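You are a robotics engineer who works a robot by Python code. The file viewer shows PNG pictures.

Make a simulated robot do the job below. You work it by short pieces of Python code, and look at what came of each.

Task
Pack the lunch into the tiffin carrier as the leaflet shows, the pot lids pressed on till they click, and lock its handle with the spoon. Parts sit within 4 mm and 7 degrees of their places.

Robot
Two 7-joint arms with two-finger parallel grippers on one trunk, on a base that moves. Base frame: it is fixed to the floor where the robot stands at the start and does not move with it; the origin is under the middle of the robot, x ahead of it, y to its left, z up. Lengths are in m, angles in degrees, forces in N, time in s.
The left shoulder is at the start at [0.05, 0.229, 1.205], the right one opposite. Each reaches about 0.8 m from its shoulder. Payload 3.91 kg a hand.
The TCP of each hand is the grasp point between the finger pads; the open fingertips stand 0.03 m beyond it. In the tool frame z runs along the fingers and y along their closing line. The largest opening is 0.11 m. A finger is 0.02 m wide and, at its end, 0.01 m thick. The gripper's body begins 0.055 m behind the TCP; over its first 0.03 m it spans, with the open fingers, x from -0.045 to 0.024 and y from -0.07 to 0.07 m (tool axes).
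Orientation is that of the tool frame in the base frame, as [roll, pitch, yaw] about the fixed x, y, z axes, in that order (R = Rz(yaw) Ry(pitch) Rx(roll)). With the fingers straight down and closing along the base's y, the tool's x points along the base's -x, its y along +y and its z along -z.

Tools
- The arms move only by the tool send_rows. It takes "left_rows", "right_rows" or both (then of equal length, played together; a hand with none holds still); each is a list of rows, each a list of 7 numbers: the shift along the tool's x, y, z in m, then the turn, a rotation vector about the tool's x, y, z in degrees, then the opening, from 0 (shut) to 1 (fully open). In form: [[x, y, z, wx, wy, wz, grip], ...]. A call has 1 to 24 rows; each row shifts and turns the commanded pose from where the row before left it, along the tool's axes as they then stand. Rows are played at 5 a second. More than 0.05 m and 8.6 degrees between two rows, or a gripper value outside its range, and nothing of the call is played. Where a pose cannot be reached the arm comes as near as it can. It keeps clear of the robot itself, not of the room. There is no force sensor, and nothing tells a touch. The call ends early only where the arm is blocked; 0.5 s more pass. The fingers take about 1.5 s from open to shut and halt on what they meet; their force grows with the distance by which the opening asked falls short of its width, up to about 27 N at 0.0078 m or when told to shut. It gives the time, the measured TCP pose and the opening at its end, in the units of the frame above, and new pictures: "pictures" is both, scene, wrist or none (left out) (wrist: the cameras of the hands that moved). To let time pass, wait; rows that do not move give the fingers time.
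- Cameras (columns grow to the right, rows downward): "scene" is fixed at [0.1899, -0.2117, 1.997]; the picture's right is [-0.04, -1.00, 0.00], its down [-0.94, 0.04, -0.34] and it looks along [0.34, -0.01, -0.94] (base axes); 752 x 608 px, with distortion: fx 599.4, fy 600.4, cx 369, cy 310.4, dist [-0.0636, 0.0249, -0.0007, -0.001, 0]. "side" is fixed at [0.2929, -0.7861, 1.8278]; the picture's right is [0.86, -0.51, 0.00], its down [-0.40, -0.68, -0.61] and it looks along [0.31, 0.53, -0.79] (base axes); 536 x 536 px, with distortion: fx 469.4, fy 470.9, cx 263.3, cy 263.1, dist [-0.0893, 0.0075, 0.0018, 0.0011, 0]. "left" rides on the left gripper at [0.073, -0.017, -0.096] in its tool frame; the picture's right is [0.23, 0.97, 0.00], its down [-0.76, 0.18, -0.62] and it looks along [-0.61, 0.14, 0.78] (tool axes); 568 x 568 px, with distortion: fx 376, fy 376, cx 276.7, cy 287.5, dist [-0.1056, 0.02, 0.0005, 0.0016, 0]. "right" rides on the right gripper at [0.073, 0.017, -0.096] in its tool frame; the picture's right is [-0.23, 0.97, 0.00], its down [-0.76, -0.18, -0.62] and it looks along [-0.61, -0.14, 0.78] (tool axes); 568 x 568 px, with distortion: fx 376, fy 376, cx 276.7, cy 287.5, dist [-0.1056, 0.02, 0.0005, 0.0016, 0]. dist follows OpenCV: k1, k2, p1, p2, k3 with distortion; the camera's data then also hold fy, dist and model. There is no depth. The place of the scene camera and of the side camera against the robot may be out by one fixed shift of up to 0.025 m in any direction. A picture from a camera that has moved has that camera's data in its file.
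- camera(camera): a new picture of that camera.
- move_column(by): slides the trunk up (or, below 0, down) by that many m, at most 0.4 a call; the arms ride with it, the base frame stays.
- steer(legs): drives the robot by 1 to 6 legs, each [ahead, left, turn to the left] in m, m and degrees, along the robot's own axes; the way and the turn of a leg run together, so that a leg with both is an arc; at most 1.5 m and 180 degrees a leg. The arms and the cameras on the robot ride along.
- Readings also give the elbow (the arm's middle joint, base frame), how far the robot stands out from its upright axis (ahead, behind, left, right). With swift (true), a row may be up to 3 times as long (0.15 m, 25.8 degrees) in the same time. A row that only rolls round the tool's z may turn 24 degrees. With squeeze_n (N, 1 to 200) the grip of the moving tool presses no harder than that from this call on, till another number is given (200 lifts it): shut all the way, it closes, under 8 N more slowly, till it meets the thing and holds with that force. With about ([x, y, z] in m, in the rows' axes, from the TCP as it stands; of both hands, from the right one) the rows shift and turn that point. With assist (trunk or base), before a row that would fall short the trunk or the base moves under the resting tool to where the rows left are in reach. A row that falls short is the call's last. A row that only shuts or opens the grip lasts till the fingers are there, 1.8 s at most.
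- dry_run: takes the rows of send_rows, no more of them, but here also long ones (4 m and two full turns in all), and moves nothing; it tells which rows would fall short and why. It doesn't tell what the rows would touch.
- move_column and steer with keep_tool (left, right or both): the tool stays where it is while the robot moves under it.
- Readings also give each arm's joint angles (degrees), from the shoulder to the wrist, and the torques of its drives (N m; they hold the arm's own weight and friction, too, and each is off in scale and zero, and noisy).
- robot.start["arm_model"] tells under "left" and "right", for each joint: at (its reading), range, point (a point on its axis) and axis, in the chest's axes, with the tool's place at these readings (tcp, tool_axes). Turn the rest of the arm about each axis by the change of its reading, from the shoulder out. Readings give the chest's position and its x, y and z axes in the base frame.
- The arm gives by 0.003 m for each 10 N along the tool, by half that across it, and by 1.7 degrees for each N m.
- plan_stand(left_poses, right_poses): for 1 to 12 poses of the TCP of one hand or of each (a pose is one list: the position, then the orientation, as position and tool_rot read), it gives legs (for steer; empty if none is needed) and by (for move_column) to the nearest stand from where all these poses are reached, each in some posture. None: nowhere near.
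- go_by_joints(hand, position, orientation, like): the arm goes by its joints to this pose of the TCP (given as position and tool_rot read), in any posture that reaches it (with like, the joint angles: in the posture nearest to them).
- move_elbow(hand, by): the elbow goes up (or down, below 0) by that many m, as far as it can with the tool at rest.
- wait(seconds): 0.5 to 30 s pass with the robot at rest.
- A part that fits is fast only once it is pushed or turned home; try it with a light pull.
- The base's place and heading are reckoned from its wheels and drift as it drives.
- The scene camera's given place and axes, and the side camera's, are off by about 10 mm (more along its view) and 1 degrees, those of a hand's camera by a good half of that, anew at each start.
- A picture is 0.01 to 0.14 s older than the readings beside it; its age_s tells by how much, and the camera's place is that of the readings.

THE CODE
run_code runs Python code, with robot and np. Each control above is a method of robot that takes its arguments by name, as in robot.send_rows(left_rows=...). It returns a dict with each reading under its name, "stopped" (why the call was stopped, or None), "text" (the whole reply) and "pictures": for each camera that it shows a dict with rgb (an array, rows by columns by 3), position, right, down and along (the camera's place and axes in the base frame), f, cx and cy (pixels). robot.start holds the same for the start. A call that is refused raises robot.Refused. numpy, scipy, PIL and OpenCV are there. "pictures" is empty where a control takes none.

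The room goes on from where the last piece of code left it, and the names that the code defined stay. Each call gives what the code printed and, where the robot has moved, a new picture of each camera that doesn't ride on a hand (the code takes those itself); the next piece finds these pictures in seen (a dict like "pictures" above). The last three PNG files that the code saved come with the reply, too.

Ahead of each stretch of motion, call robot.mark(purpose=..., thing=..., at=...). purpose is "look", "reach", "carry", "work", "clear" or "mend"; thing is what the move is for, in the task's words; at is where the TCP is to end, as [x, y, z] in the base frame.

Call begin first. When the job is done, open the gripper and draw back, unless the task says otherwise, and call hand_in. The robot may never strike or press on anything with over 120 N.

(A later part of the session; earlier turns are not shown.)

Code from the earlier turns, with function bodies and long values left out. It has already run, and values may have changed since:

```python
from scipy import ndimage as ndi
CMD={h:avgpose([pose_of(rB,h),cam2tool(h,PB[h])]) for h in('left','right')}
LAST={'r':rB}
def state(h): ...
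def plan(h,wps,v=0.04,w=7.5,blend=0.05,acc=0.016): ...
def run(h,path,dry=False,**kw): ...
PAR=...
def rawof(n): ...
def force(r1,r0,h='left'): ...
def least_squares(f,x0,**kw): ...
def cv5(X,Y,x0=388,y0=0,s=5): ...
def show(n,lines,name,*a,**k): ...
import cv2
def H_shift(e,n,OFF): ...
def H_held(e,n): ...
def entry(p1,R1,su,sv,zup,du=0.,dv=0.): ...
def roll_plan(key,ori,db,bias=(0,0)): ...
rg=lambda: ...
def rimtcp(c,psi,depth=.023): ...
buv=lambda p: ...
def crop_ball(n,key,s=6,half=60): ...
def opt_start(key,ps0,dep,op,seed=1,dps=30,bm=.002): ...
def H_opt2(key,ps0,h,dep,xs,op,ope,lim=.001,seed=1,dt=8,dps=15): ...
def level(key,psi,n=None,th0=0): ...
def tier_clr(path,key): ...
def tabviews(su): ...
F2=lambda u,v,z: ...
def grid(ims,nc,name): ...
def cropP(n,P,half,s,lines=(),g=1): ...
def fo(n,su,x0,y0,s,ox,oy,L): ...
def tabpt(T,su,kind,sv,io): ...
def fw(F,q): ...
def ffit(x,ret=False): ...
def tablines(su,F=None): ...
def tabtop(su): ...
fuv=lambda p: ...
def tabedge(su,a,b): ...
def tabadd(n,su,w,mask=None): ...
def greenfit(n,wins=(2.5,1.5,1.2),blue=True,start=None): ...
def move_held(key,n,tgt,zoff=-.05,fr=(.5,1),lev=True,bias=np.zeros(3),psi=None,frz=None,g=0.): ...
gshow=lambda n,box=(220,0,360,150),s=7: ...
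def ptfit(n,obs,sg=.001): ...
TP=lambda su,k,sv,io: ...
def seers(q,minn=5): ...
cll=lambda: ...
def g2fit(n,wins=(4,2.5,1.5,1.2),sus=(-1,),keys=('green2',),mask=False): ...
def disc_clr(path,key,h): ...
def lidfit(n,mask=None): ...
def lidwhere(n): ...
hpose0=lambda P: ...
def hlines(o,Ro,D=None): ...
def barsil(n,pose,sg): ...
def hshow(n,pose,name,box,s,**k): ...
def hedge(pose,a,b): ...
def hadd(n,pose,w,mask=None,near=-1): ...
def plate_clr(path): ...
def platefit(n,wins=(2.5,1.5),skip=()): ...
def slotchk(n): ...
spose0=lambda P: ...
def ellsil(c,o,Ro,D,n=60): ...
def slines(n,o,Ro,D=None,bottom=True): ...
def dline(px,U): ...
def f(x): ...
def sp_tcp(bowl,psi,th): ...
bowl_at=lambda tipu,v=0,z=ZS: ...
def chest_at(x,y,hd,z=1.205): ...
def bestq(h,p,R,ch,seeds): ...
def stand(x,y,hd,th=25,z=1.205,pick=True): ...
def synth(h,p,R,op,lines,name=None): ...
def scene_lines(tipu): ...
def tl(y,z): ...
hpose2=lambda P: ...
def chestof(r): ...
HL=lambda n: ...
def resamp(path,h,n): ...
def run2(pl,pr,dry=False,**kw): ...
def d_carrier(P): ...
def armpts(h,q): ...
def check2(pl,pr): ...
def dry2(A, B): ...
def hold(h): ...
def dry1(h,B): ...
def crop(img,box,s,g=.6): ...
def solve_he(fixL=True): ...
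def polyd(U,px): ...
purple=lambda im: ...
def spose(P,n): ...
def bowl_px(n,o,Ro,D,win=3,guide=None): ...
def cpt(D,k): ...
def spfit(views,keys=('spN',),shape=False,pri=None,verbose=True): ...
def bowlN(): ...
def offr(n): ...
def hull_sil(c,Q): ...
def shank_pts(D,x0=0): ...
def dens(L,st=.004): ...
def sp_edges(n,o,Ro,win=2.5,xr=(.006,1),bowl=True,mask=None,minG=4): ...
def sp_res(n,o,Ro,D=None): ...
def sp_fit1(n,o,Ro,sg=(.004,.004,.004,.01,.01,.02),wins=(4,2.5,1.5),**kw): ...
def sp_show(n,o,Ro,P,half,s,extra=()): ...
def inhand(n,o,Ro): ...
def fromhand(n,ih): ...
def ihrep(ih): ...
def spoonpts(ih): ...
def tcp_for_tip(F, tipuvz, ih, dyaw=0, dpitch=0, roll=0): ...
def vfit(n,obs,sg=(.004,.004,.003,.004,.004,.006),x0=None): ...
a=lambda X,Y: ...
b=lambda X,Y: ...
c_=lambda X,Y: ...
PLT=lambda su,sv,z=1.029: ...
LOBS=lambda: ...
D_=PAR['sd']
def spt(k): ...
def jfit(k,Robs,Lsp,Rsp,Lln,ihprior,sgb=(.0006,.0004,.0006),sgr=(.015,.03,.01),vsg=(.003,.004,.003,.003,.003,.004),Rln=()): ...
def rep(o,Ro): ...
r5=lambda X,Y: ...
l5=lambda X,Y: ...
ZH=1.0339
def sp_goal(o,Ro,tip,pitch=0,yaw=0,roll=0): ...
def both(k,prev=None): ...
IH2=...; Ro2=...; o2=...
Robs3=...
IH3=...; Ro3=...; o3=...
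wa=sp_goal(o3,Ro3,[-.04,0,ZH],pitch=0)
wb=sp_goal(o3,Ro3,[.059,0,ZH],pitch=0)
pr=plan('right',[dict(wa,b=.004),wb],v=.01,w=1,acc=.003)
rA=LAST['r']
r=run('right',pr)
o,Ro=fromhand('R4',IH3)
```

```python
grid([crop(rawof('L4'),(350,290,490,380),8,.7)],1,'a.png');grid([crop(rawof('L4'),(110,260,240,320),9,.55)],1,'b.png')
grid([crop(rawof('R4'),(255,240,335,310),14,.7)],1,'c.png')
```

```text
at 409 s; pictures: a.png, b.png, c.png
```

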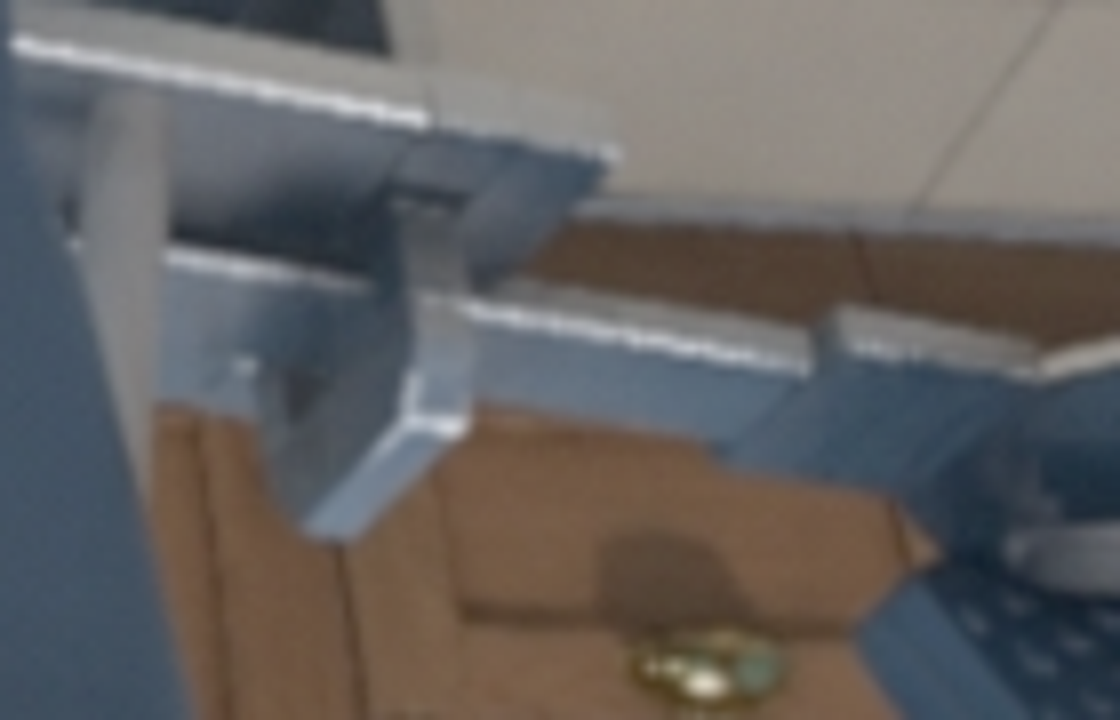

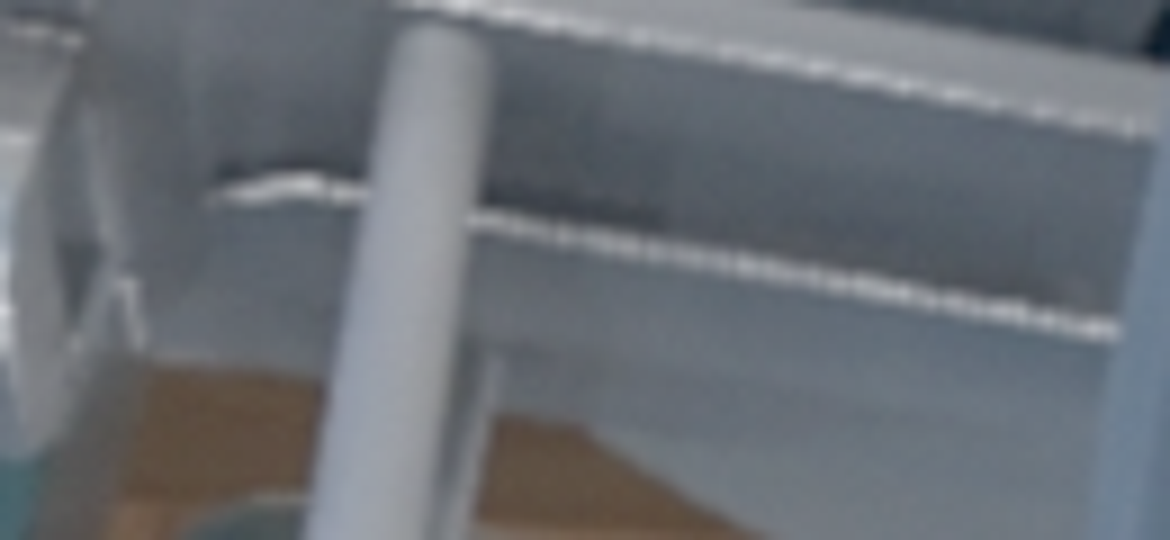

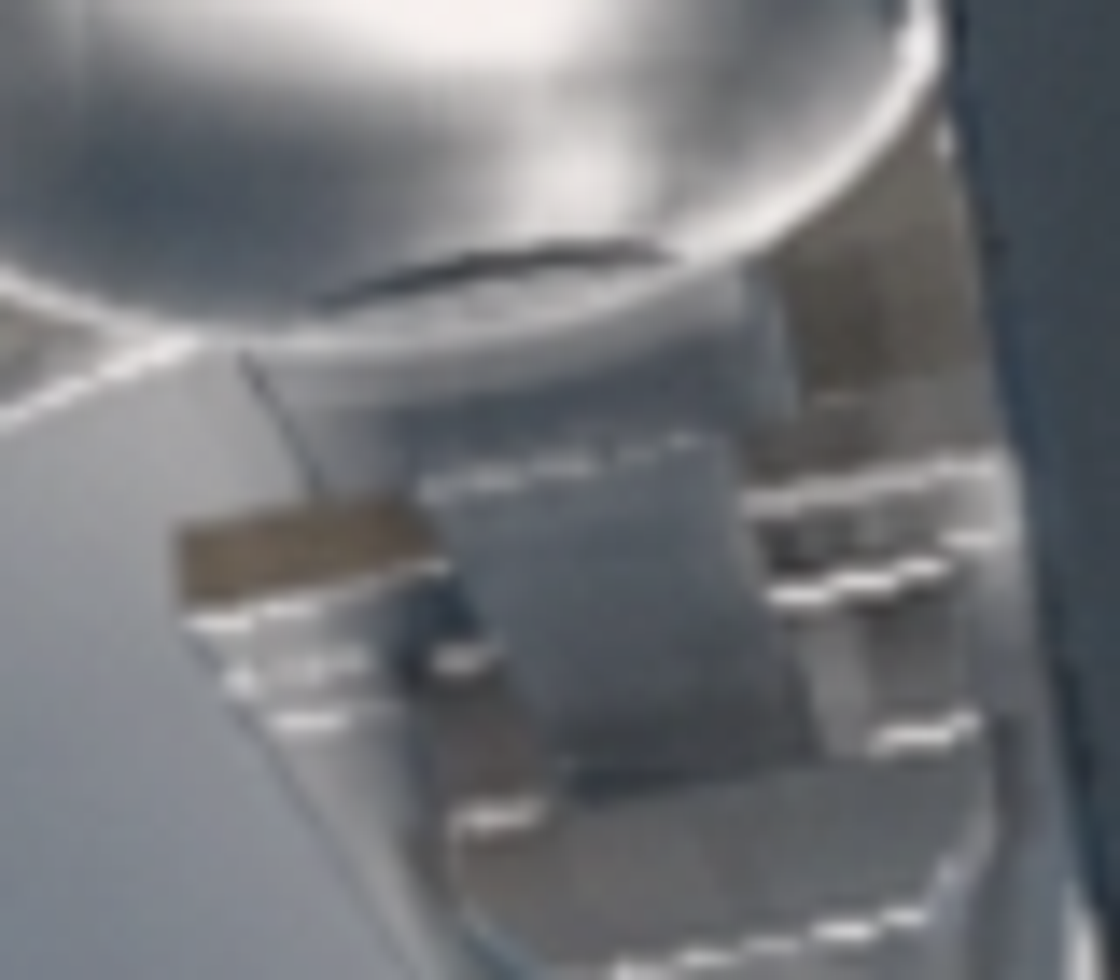

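```python
e_=lambda X,Y:cv5(X,Y,255,270,11);f_=lambda X,Y:cv5(X,Y,255,240,14);g_=lambda X,Y:cv5(X,Y,350,290,8);h_=lambda X,Y:cv5(X,Y,110,260,9)
def shiftL(n,ref='L1',boxes=((78,236,135,256),(355,290,420,303))):
    for bx in boxes:
        A=cv2.cvtColor(rawof(ref),cv2.COLOR_RGB2GRAY).astype(np.float32);B=cv2.cvtColor(rawof(n),cv2.COLOR_RGB2GRAY).astype(np.float32);m=np.zeros(A.shape,np.uint8);m[bx[1]:bx[3],bx[0]:bx[2]]=1
        W=np.eye(2,3,dtype=np.float32);cc,W=cv2.findTransformECC(A,B,W,cv2.MOTION_TRANSLATION,(3,100,1e-6),m,3);print(n,bx,'shift px',W[:,2].round(2),round(cc,3))
shiftL('L4',boxes=((78,236,135,256),(200,25,350,170),(380,335,410,360)))
Robs4=[(PLT(-1,-1),e_(143,162)),(PLT(-1,-1,1.026),e_(137,88)),(TP(-1,'top',-1,1),e_(428,445)),(TP(-1,'top',1,1),e_(728,385)),(TP(-1,'hl',-1,1),e_(355,320)),(TP(-1,'hl',1,1),e_(770,236))]
IH4,o4,Ro4=jfit('4',Robs4,[('tip-',h_(212,198)),('tp-',h_(310,183)),('in-',g_(808,371)),('shB-',g_(840,305)),('shT+',g_(745,470))],[('shT-',f_(325,500)),('shT+',f_(795,420))],
  [((-D_[1],0),[h_(500,220),h_(800,273),h_(1100,327),g_(200,260),g_(500,316),g_(700,350)]),((D_[1],0),[g_(520,405),g_(690,438)])],IH3,sgb=(.0003,.0002,.0003),sgr=(.005,.008,.005),Rln=[((-D_[1],0),[f_(425,505),f_(550,750)]),((D_[1],-D_[4]),[f_(745,500),f_(815,725),e_(535,450),e_(670,720)])])
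show('R4',slines('R4',o4,Ro4)+tablines(1)+tablines(-1),'b.png',(255,250,355,370),9);show('L4',tablines(1)+tablines(-1)+slines('L4',o4,Ro4),'c.png',(70,220,568,400),3)
```

```text
L4 (78, 236, 135, 256) shift px [ 0.46 -0.  ] 0.997
L4 (200, 25, 350, 170) shift px [ 0.61 -0.01] 0.795
L4 (380, 335, 410, 360) shift px [ 0.3  -0.38] 0.988
Rview [ 2.6  0.7 -0.7] [0.15 0.07 0.18] inhand d [ 0.03  0.59 -0.32] [ 0.04 -0.19 -0.97]
res [  0.6  -2.1   0.4  -1.    0.4   0.5   0.    1.   -0.2   0.1  -0.4   0.7  -0.6  -0.2   1.4   0.2   1.6   0.1  -0.5   0.3  -4.4  -0.2  -0.3   0.1   0.1  -0.5
   0.3  -0.1  -0.2  -0.    0.3   0.   -0.8  -0.2   0.5   1.7   0.6   1.  -17.1 -10.8]
mid-plane tip [  58.56   -3.23 1033.45] shoulder [ -97.04   -1.19 1032.96] yaw,pitch(down+),roll [-0.75 -0.18  0.14] | line at near hole [  -1.57 1033.05] far hole [  -3.35 1033.48]
at 409 s; pictures: b.png, c.png
```

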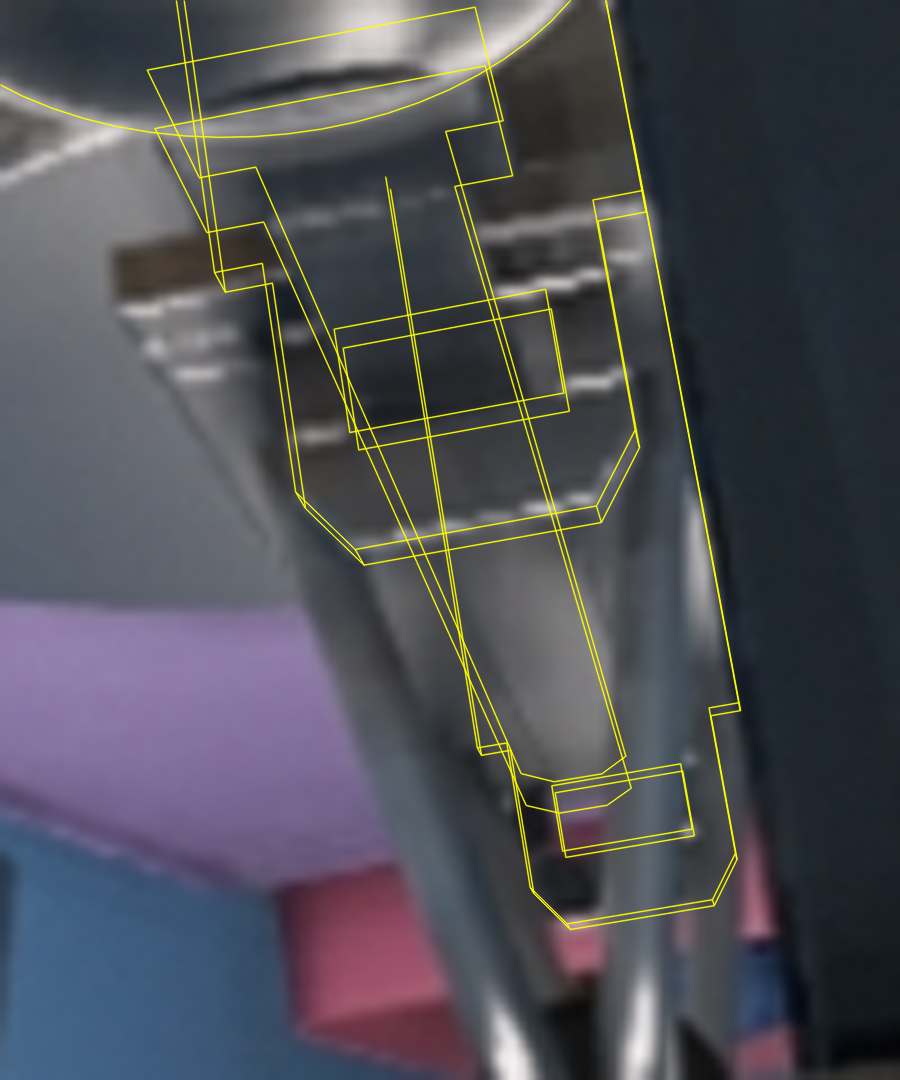

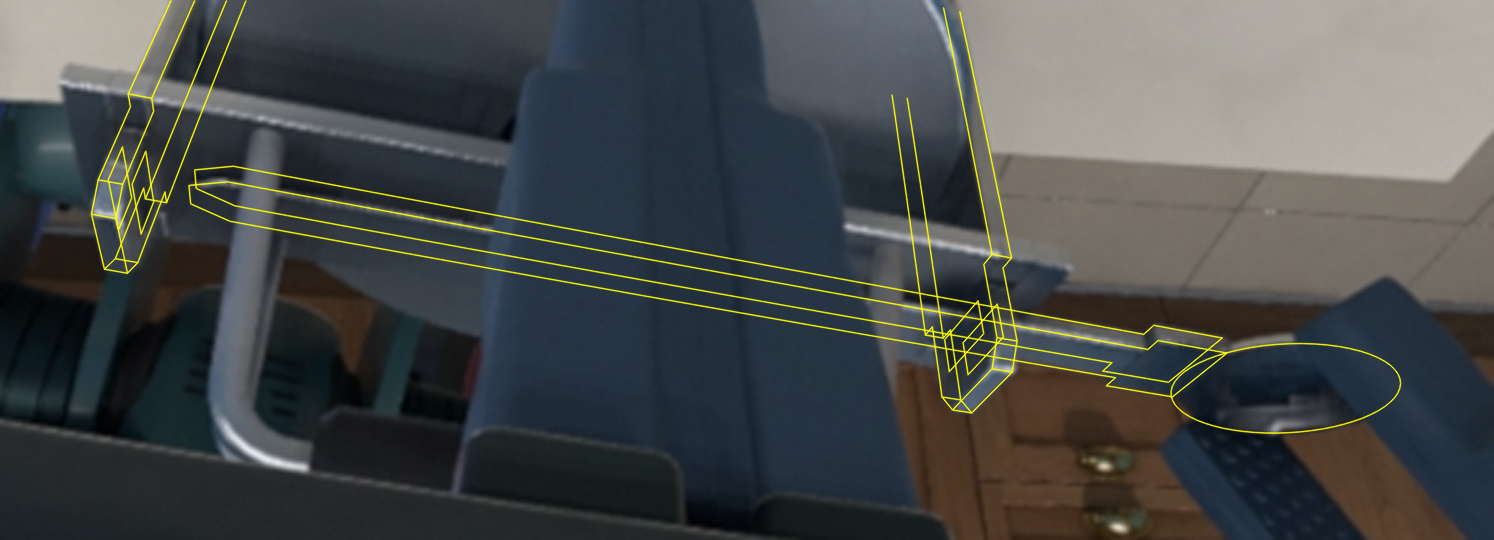

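```python
PAR['v_R4']=PAR['v_R3'].copy()
IH4,o4,Ro4=jfit('4',Robs4,[('tip-',h_(212,198)),('tp-',h_(310,183)),('in-',g_(808,371)),('shB-',g_(840,305))],[('shT-',f_(325,500))],
  [((-D_[1],0),[h_(500,220),h_(800,273),h_(1100,327),g_(200,260),g_(500,316),g_(700,350)]),((D_[1],0),[g_(520,405),g_(690,438)])],IH3,sgb=(.0003,.0002,.0003),sgr=(.005,.008,.005),Rln=[((-D_[1],0),[f_(425,505),f_(550,750),e_(535,450),e_(670,720)]),((D_[1],-D_[4]),[f_(745,500),f_(815,725)])])
show('R4',slines('R4',o4,Ro4)+tablines(1)+tablines(-1),'b.png',(255,250,355,370),9);show('L4',tablines(1)+tablines(-1)+slines('L4',o4,Ro4),'c.png',(80,240,200,320),9)
grid([crop(rawof('R4'),(295,305,335,360),18,.8)],1,'a.png')
```

```text
Rview [ 3.   1.1 -0.9] [ 0.05  0.07 -0.05] inhand d [ 0.03 -0.01 -0.11] [-0.09  0.36  0.14]
res [ 0.4 -2.3  0.3 -1.2  0.3  0.3  0.   0.8 -0.3 -0.  -0.4  0.5 -0.4 -0.2  1.3  0.2  0.3 -0.2 -1.7  0.  -0.2  0.   0.2 -0.1 -0.3  0.   0.3  0.1 -0.7 -0.1  0.3
  0.1  0.6  0.1 -0.2 -0.9]
mid-plane tip [  59.1    -0.76 1031.61] shoulder [ -96.51   -1.1  1032.85] yaw,pitch(down+),roll [ 0.13  0.46 -0.01] | line at near hole [  -1.04 1032.62] far hole [  -0.74 1031.54]
at 409 s; pictures: b.png, c.png, a.png
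```

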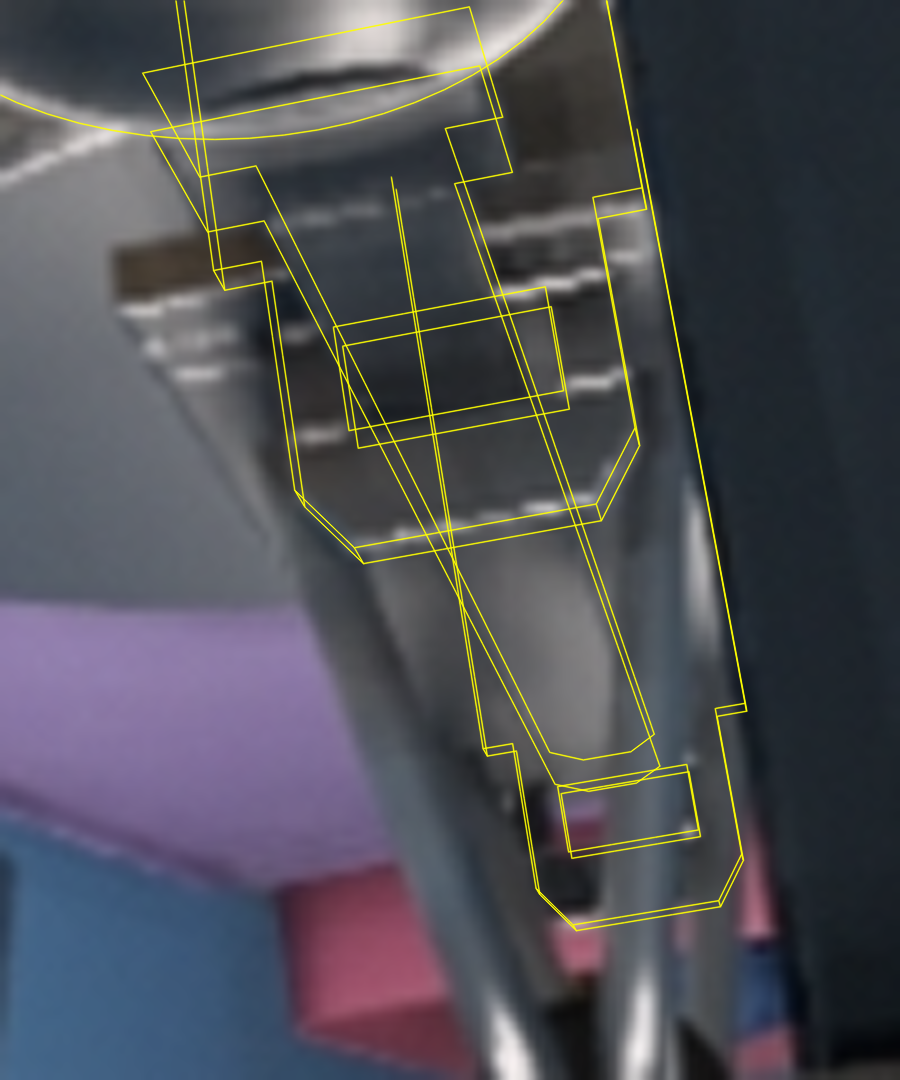

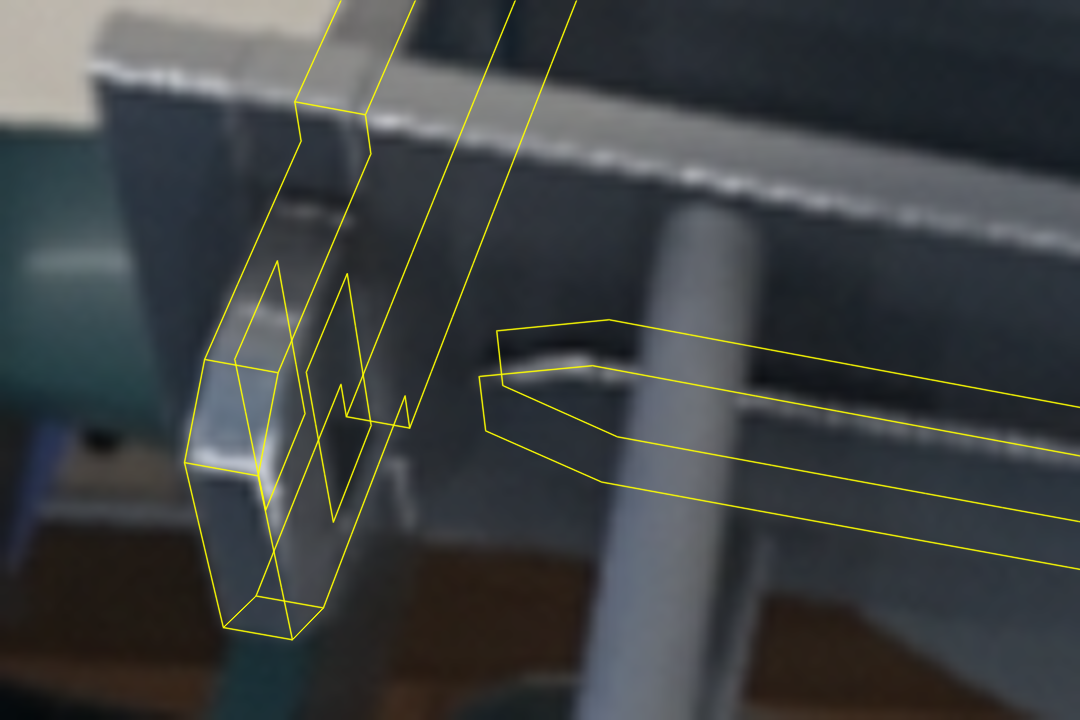

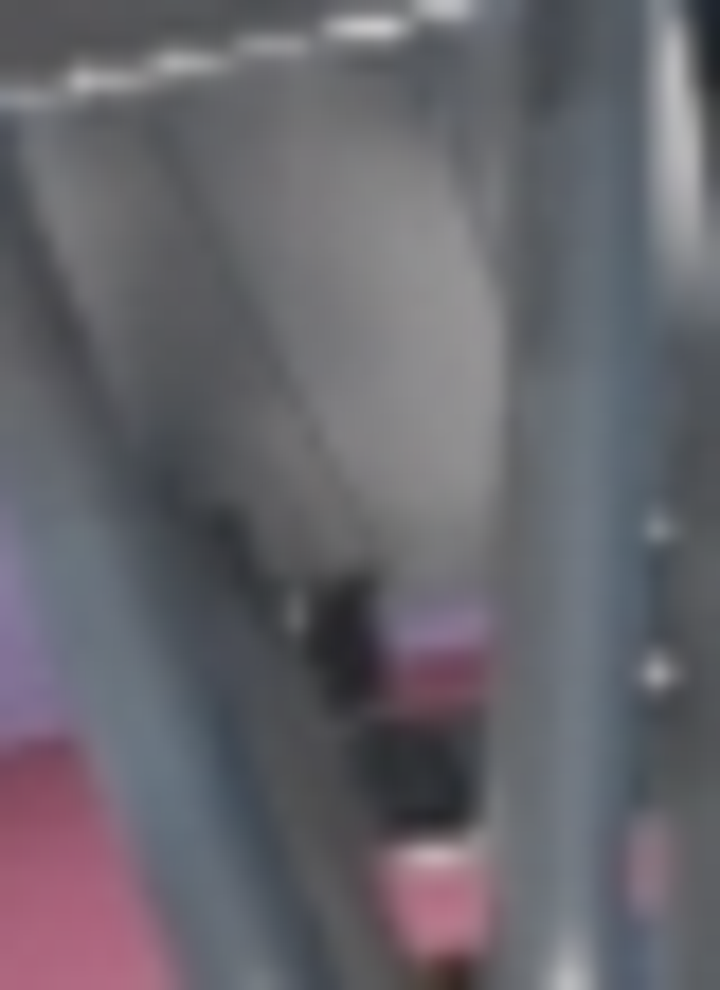

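```python
wb=sp_goal(o4,Ro4,[.063,-.0002,ZH+.0002],pitch=-.05);print(wb['p']-CMD['right'][0],wb)
rA=LAST['r'];r=run('right',plan('right',[wb],v=.002,w=.3,acc=.002));print(force(r,rA,'right'))
both('5','4')
o,Ro=fromhand('R5',IH4);rep(o,Ro)
grid([crop(rawof('L5'),(100,260,230,320),9,.55),crop(rawof('L5'),(350,300,480,370),9,.7)],1,'a.png');grid([crop(rawof('R5'),(255,270,355,370),11,.8)],1,'b.png')
show('L5',tablines(1)+tablines(-1)+slines('L5',o,Ro),'c.png',(80,240,200,320),9)
```

```text
[-0.0001049   0.00381608  0.0007115 ] {'p': array([ 0.533524  , -0.62132483,  1.05782249]), 'psi': np.float64(-104.02570265069488), 'th': np.float64(32.240184388038536), 'ro': np.float64(-0.4079195395891969)}
t=409.9 read-cmd [-0.02 -0.48  1.18 -0.08 -0.16 -0.09] open 0.0294 q [100.3, 44.8, -102.5, 81.2, -51.8, 73.4, 110.1] chestz 1.2002 ["right joints allow a turn about the tool's z of: [80.0, -290.0]"]
[ 1.  -1.2 -0.3]
R5 cam-cmd [ 0.11 -0.46 -0.18 -0.2  -0.09  0.08]
L5 cam-cmd [ 1.55 -1.3   0.25 -0.05  0.17 -0.25]
mid-plane tip [  61.68   -0.3  1035.04] shoulder [ -93.93    0.25 1034.76] yaw,pitch(down+),roll [-0.2  -0.11 -0.23] | line at near hole [   0.16 1034.81] far hole [  -0.32 1035.05]
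at 410 s; pictures: scene, side, a.png, b.png, c.png
```

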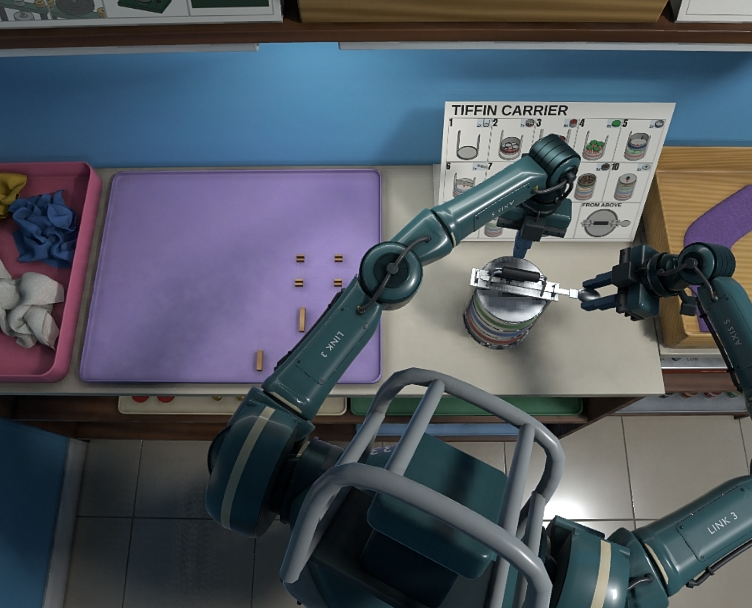

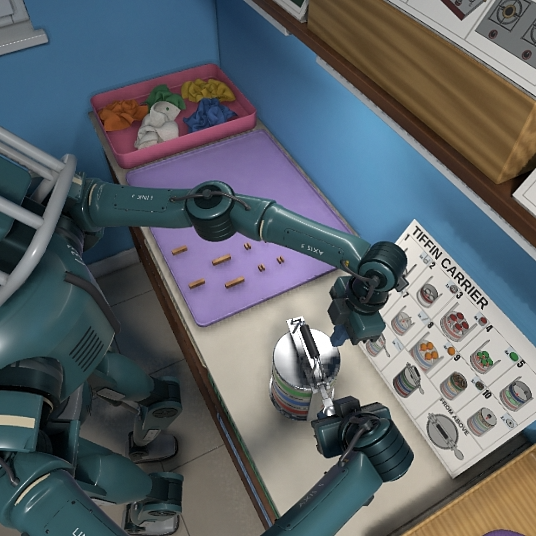

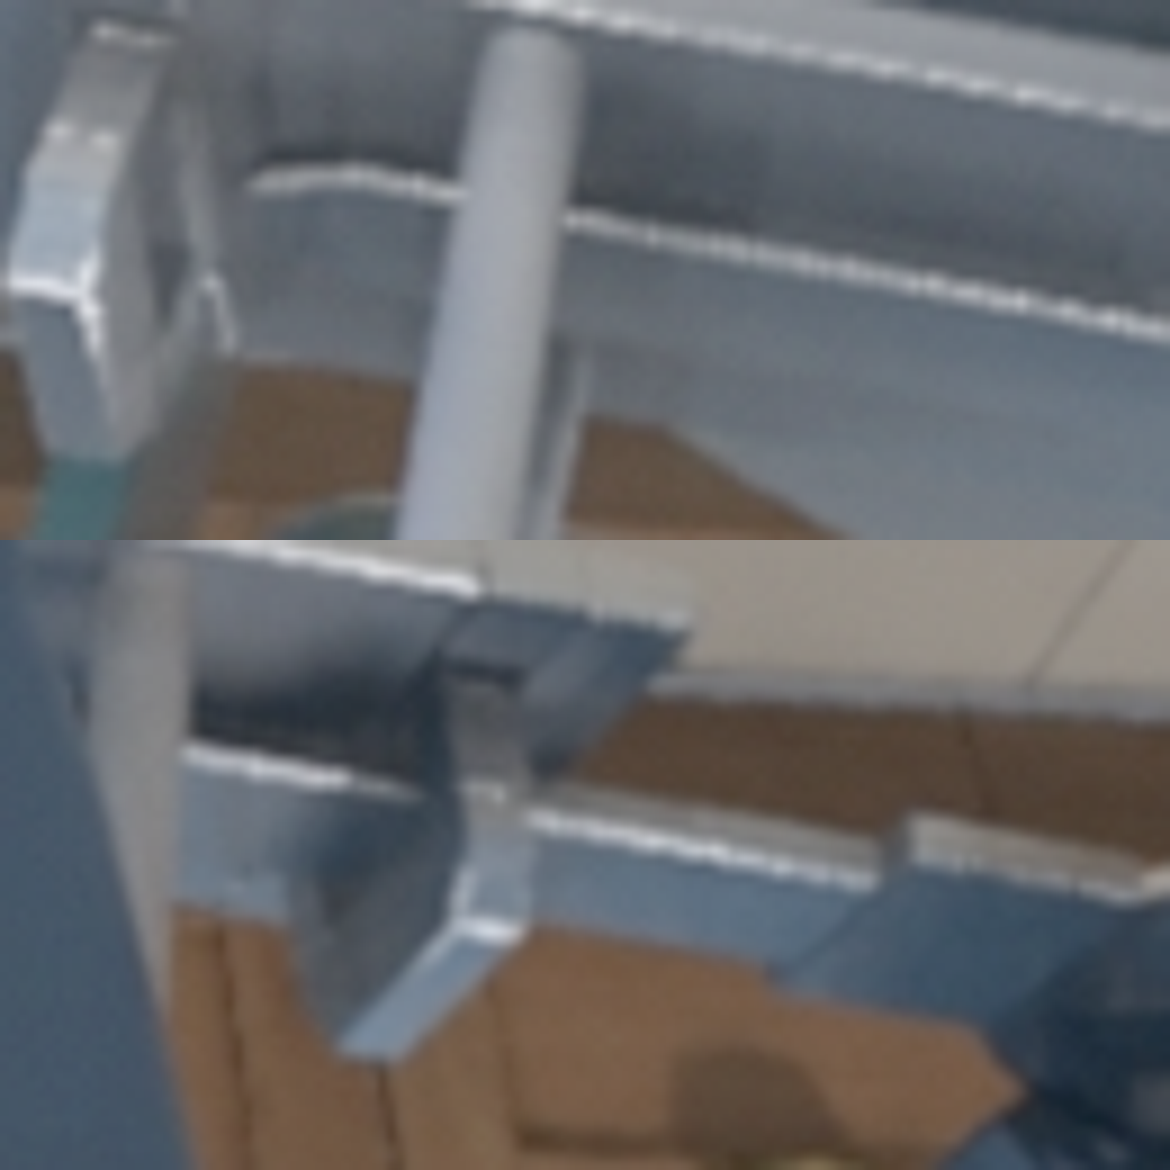

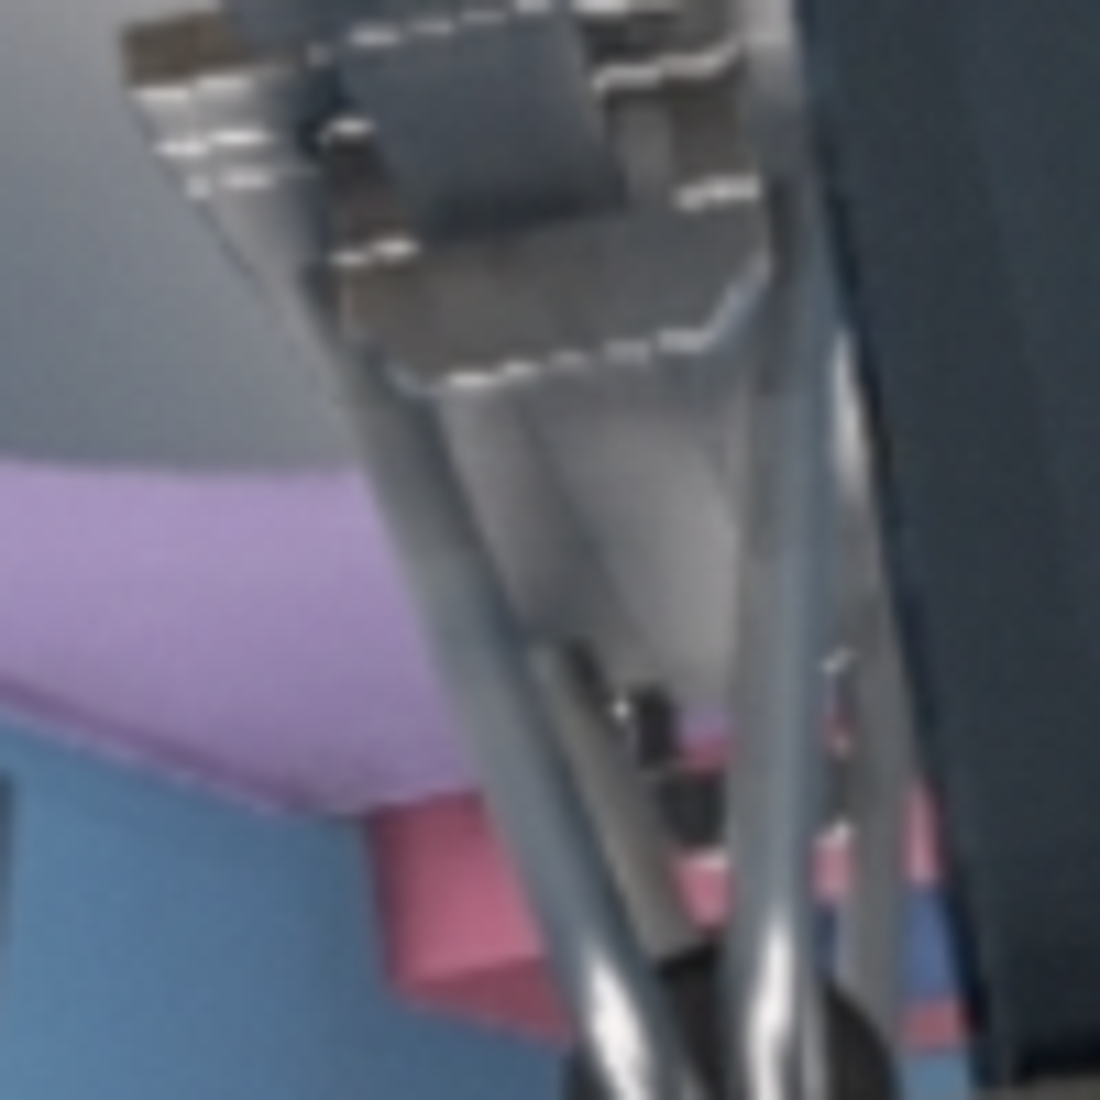

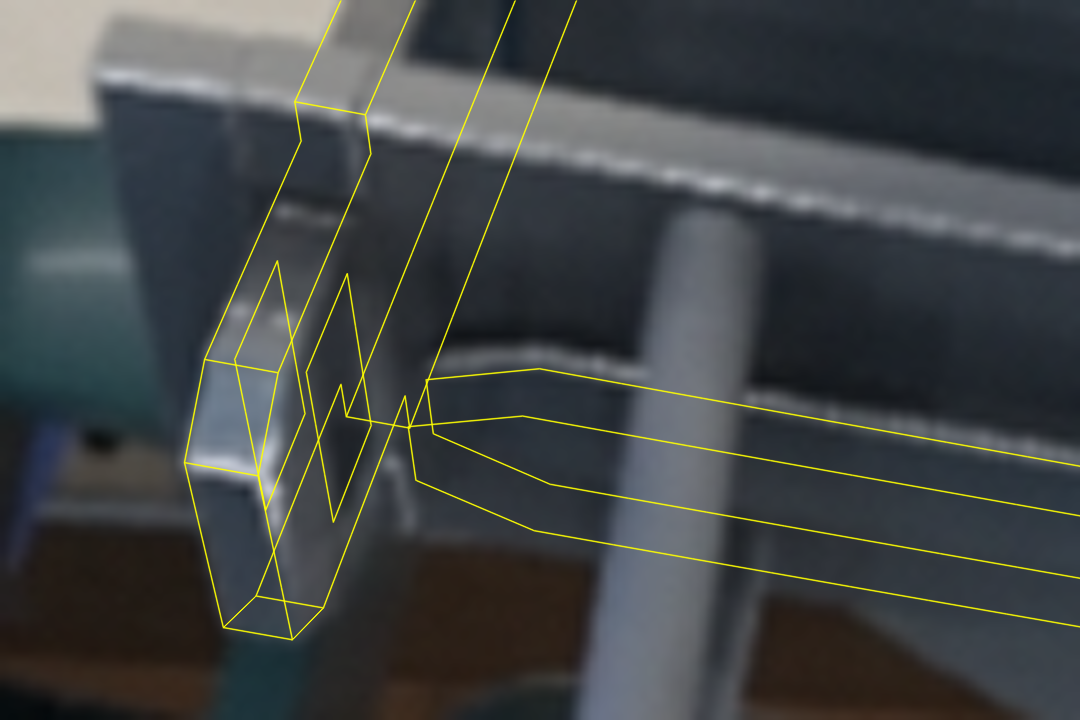

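```python
def ecc(ref,n,bx,W0=(0,0)):
    A=cv2.cvtColor(rawof(ref),cv2.COLOR_RGB2GRAY).astype(np.float32);B=cv2.cvtColor(rawof(n),cv2.COLOR_RGB2GRAY).astype(np.float32);x0,y0,x1,y1=bx
    A=cv2.GaussianBlur(A,(0,0),.8);B=cv2.GaussianBlur(B,(0,0),.8);T=A[y0:y1,x0:x1];yy,xx=np.mgrid[y0:y1,x0:x1];T=(T-T.mean())/T.std()
    def f(d):
        I=ndi.map_coordinates(B,[yy+d[1],xx+d[0]],order=3,prefilter=False);return ((I-I.mean())/I.std()-T).ravel()
    s=least_squares(f,np.array(W0,float),diff_step=None,x_scale=1,loss='soft_l1',f_scale=.3);return s.x.round(2)
BX=dict(tray=(0,200,60,255),knob=(425,365,460,402),ltab=(90,278,116,314),rtab=(385,338,412,360),lplate=(84,236,130,252),base=(250,22,330,60),lid=(170,155,240,195),finger=(250,195,330,260))
for n in('L2','L3','L4','L5'): print(n,{k:tuple(ecc('L1',n,b)) for k,b in BX.items()} if 0 else ' '.join(f"{k}{ecc('L1',n,b)}" for k,b in BX.items()))
i_=lambda X,Y:cv5(X,Y,100,260,9);j_=lambda X,Y:cv5(X,Y-540,350,300,9)
Robs5=[(PLT(-1,-1),e_(128,100)),(PLT(-1,-1,1.026),e_(120,35)),(TP(-1,'top',-1,1),e_(412,390)),(TP(-1,'top',1,1),e_(708,335)),(TP(-1,'hl',-1,1),e_(332,262)),(TP(-1,'hl',1,1),e_(760,183))]
IH5,o5,Ro5=jfit('5',Robs5,[('tip-',i_(250,185)),('tp-',i_(360,175)),('in-',j_(878,882)),('shB-',j_(913,815))],[('in-',e_(318,52))],
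  [((-D_[1],0),[i_(600,222),i_(900,278),i_(1150,327),j_(220,755),j_(560,824),j_(780,865)]),((D_[1],0),[j_(560,930),j_(760,965)])],IH4,sgb=(.0003,.0002,.0003),sgr=(.005,.02,.005),Rln=[((-D_[1],0),[e_(335,75),e_(410,225),e_(520,415),e_(640,650)]),((D_[1],-D_[4]),[e_(575,20),e_(625,200)])])
grid([crop(rawof(n),(230,195,335,300),5,.8) for n in('R2','R3','R4','R5')],2,'a.png')
show('L5',tablines(1)+tablines(-1)+slines('L5',o5,Ro5),'c.png',(70,220,568,400),3)
```

```text
L2 tray[0.42 0.31] knob[0.43 0.13] ltab[0.26 0.08] rtab[ 0.09 -0.16] lplate[0.3 0. ] base[0.3  0.36] lid[0.31 0.07] finger[0.05 0.03]
L3 tray[0.42 0.32] knob[0.4  0.13] ltab[0.38 0.15] rtab[0.22 0.02] lplate[0.44 0.11] base[0.34 0.43] lid[0.47 0.15] finger[0.05 0.02]
L4 tray[0.43 0.27] knob[0.41 0.13] ltab[ 0.35 -0.07] rtab[ 0.22 -0.39] lplate[ 0.39 -0.17] base[5.62 0.92] lid[ 0.29 -0.13] finger[0.07 0.07]
L5 tray[0.43 0.35] knob[0.3  0.14] ltab[0.42 0.19] rtab[ 0.2  -0.08] lplate[0.47 0.17] base[6.85 1.31] lid[0.41 0.28] finger[0.09 0.05]
Rview [ 4.   0.5 -1.1] [ 0.03  0.09 -0.07] inhand d [ 0.12 -0.11  0.23] [ 0.01  0.89 -0.08]
res [ 0.1 -1.8  0.1 -1.4  0.3  0.4  0.4  0.5  0.2  0.3 -0.7  0.4 -0.1 -0.1  0.3 -0.   0.5  0.3 -1.4 -0.3  0.  -0.6  0.1 -0.2 -0.1 -0.7 -0.  -0.1  0.3  0.1  0.1
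 -0.4  0.6  0.2  0.5 -0.9]
mid-plane tip [  61.33   -1.76 1032.17] shoulder [ -94.27   -0.94 1034.37] yaw,pitch(down+),roll [-0.3   0.81 -0.21] | line at near hole [  -1.08 1034.  ] far hole [  -1.79 1032.08]
at 410 s; pictures: a.png, c.png
```

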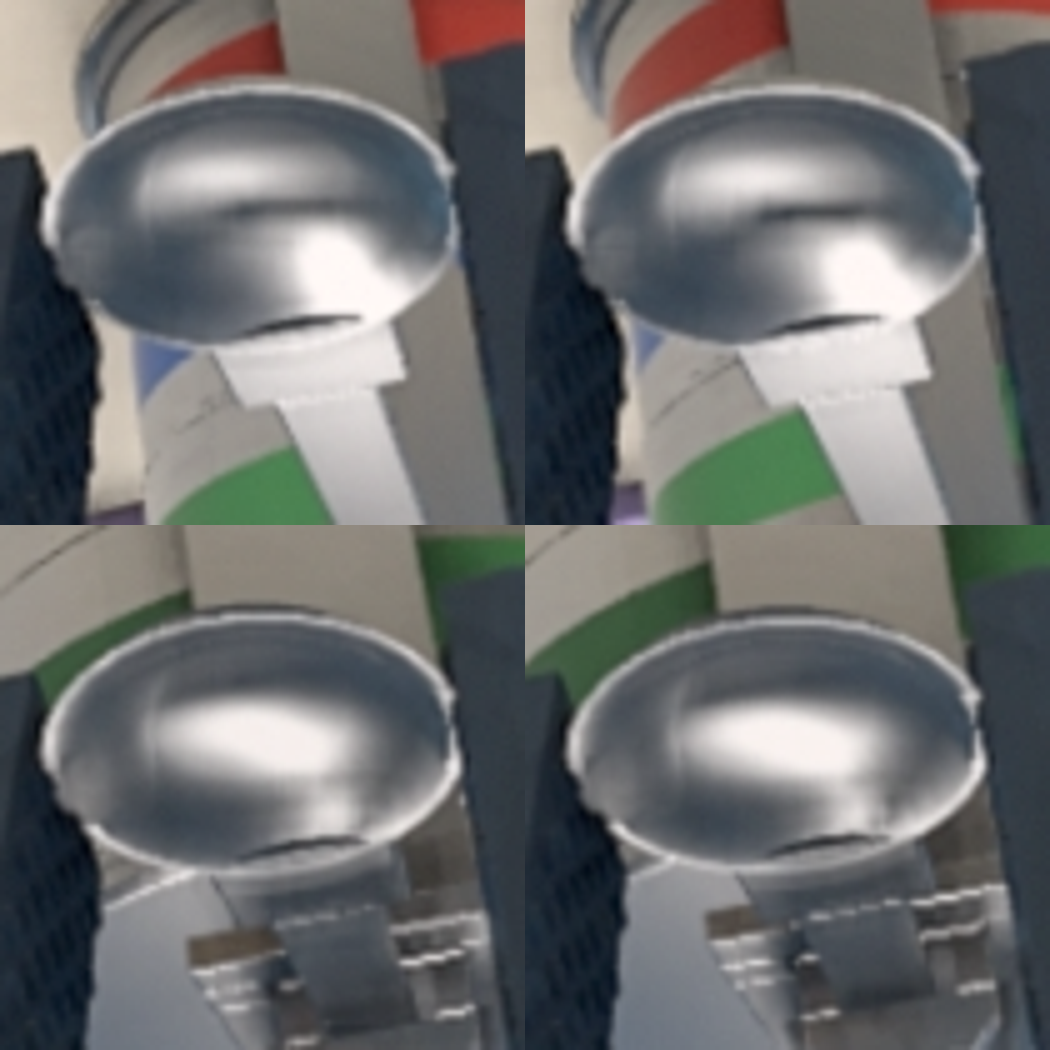

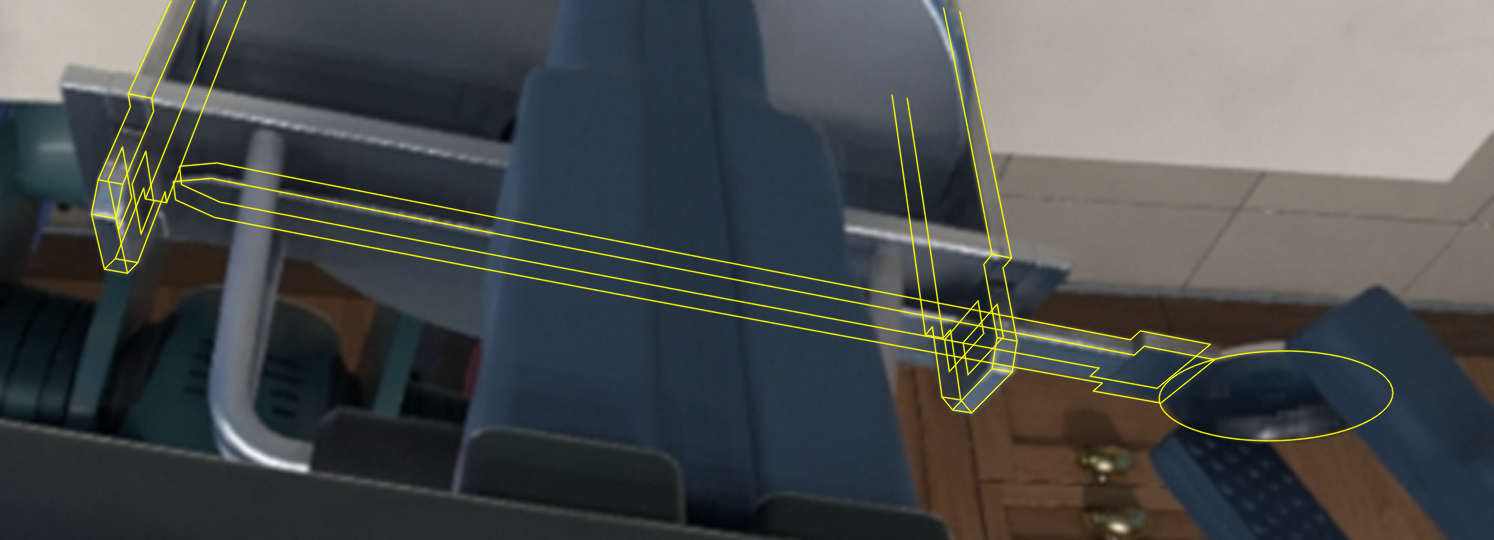

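```python
wb=sp_goal(o5,Ro5,[.0642,0,ZH+.0003],pitch=-.12,roll=-.1);print(wb['p']-CMD['right'][0],wb)
rA=LAST['r'];r=run('right',plan('right',[wb],v=.002,w=.4,acc=.002));print(force(r,rA,'right'))
both('6','5')
o,Ro=fromhand('R6',IH5);rep(o,Ro)
grid([crop(rawof('L6'),(100,260,230,320),9,.55),crop(rawof('L6'),(350,300,480,370),9,.7)],1,'a.png');grid([crop(rawof('R6'),(255,260,355,360),11,.8)],1,'b.png')
show('L6',tablines(1)+tablines(-1)+slines('L6',o,Ro),'c.png',(80,240,200,320),9)
```

```text
[-0.00007769  0.00254289 -0.0012117 ] {'p': array([ 0.53344631, -0.61878194,  1.05661079]), 'psi': np.float64(-103.79590029546989), 'th': np.float64(33.173003137994904), 'ro': np.float64(-0.5380975362782124)}
t=410.9 read-cmd [ 0.85  0.18  1.39  0.1  -0.14 -0.18] open 0.0294 q [99.9, 44.9, -102.2, 81.5, -51.1, 73.2, 109.9] chestz 1.2002 ["right joints allow a turn about the tool's z of: [80.0, -290.0]"]
[ 1.  -0.   0.2]
R6 cam-cmd [-1.06  0.82 -0.03 -0.14  0.03 -0.08]
L6 cam-cmd [ 1.35 -1.39  0.34 -0.04  0.16 -0.26]
mid-plane tip [  64.8    -0.04 1034.54] shoulder [ -90.82    0.2  1034.03] yaw,pitch(down+),roll [-0.09 -0.19 -0.04] | line at near hole [   0.16 1034.11] far hole [  -0.04 1034.55]
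at 411 s; pictures: scene, side, a.png, b.png, c.png
```

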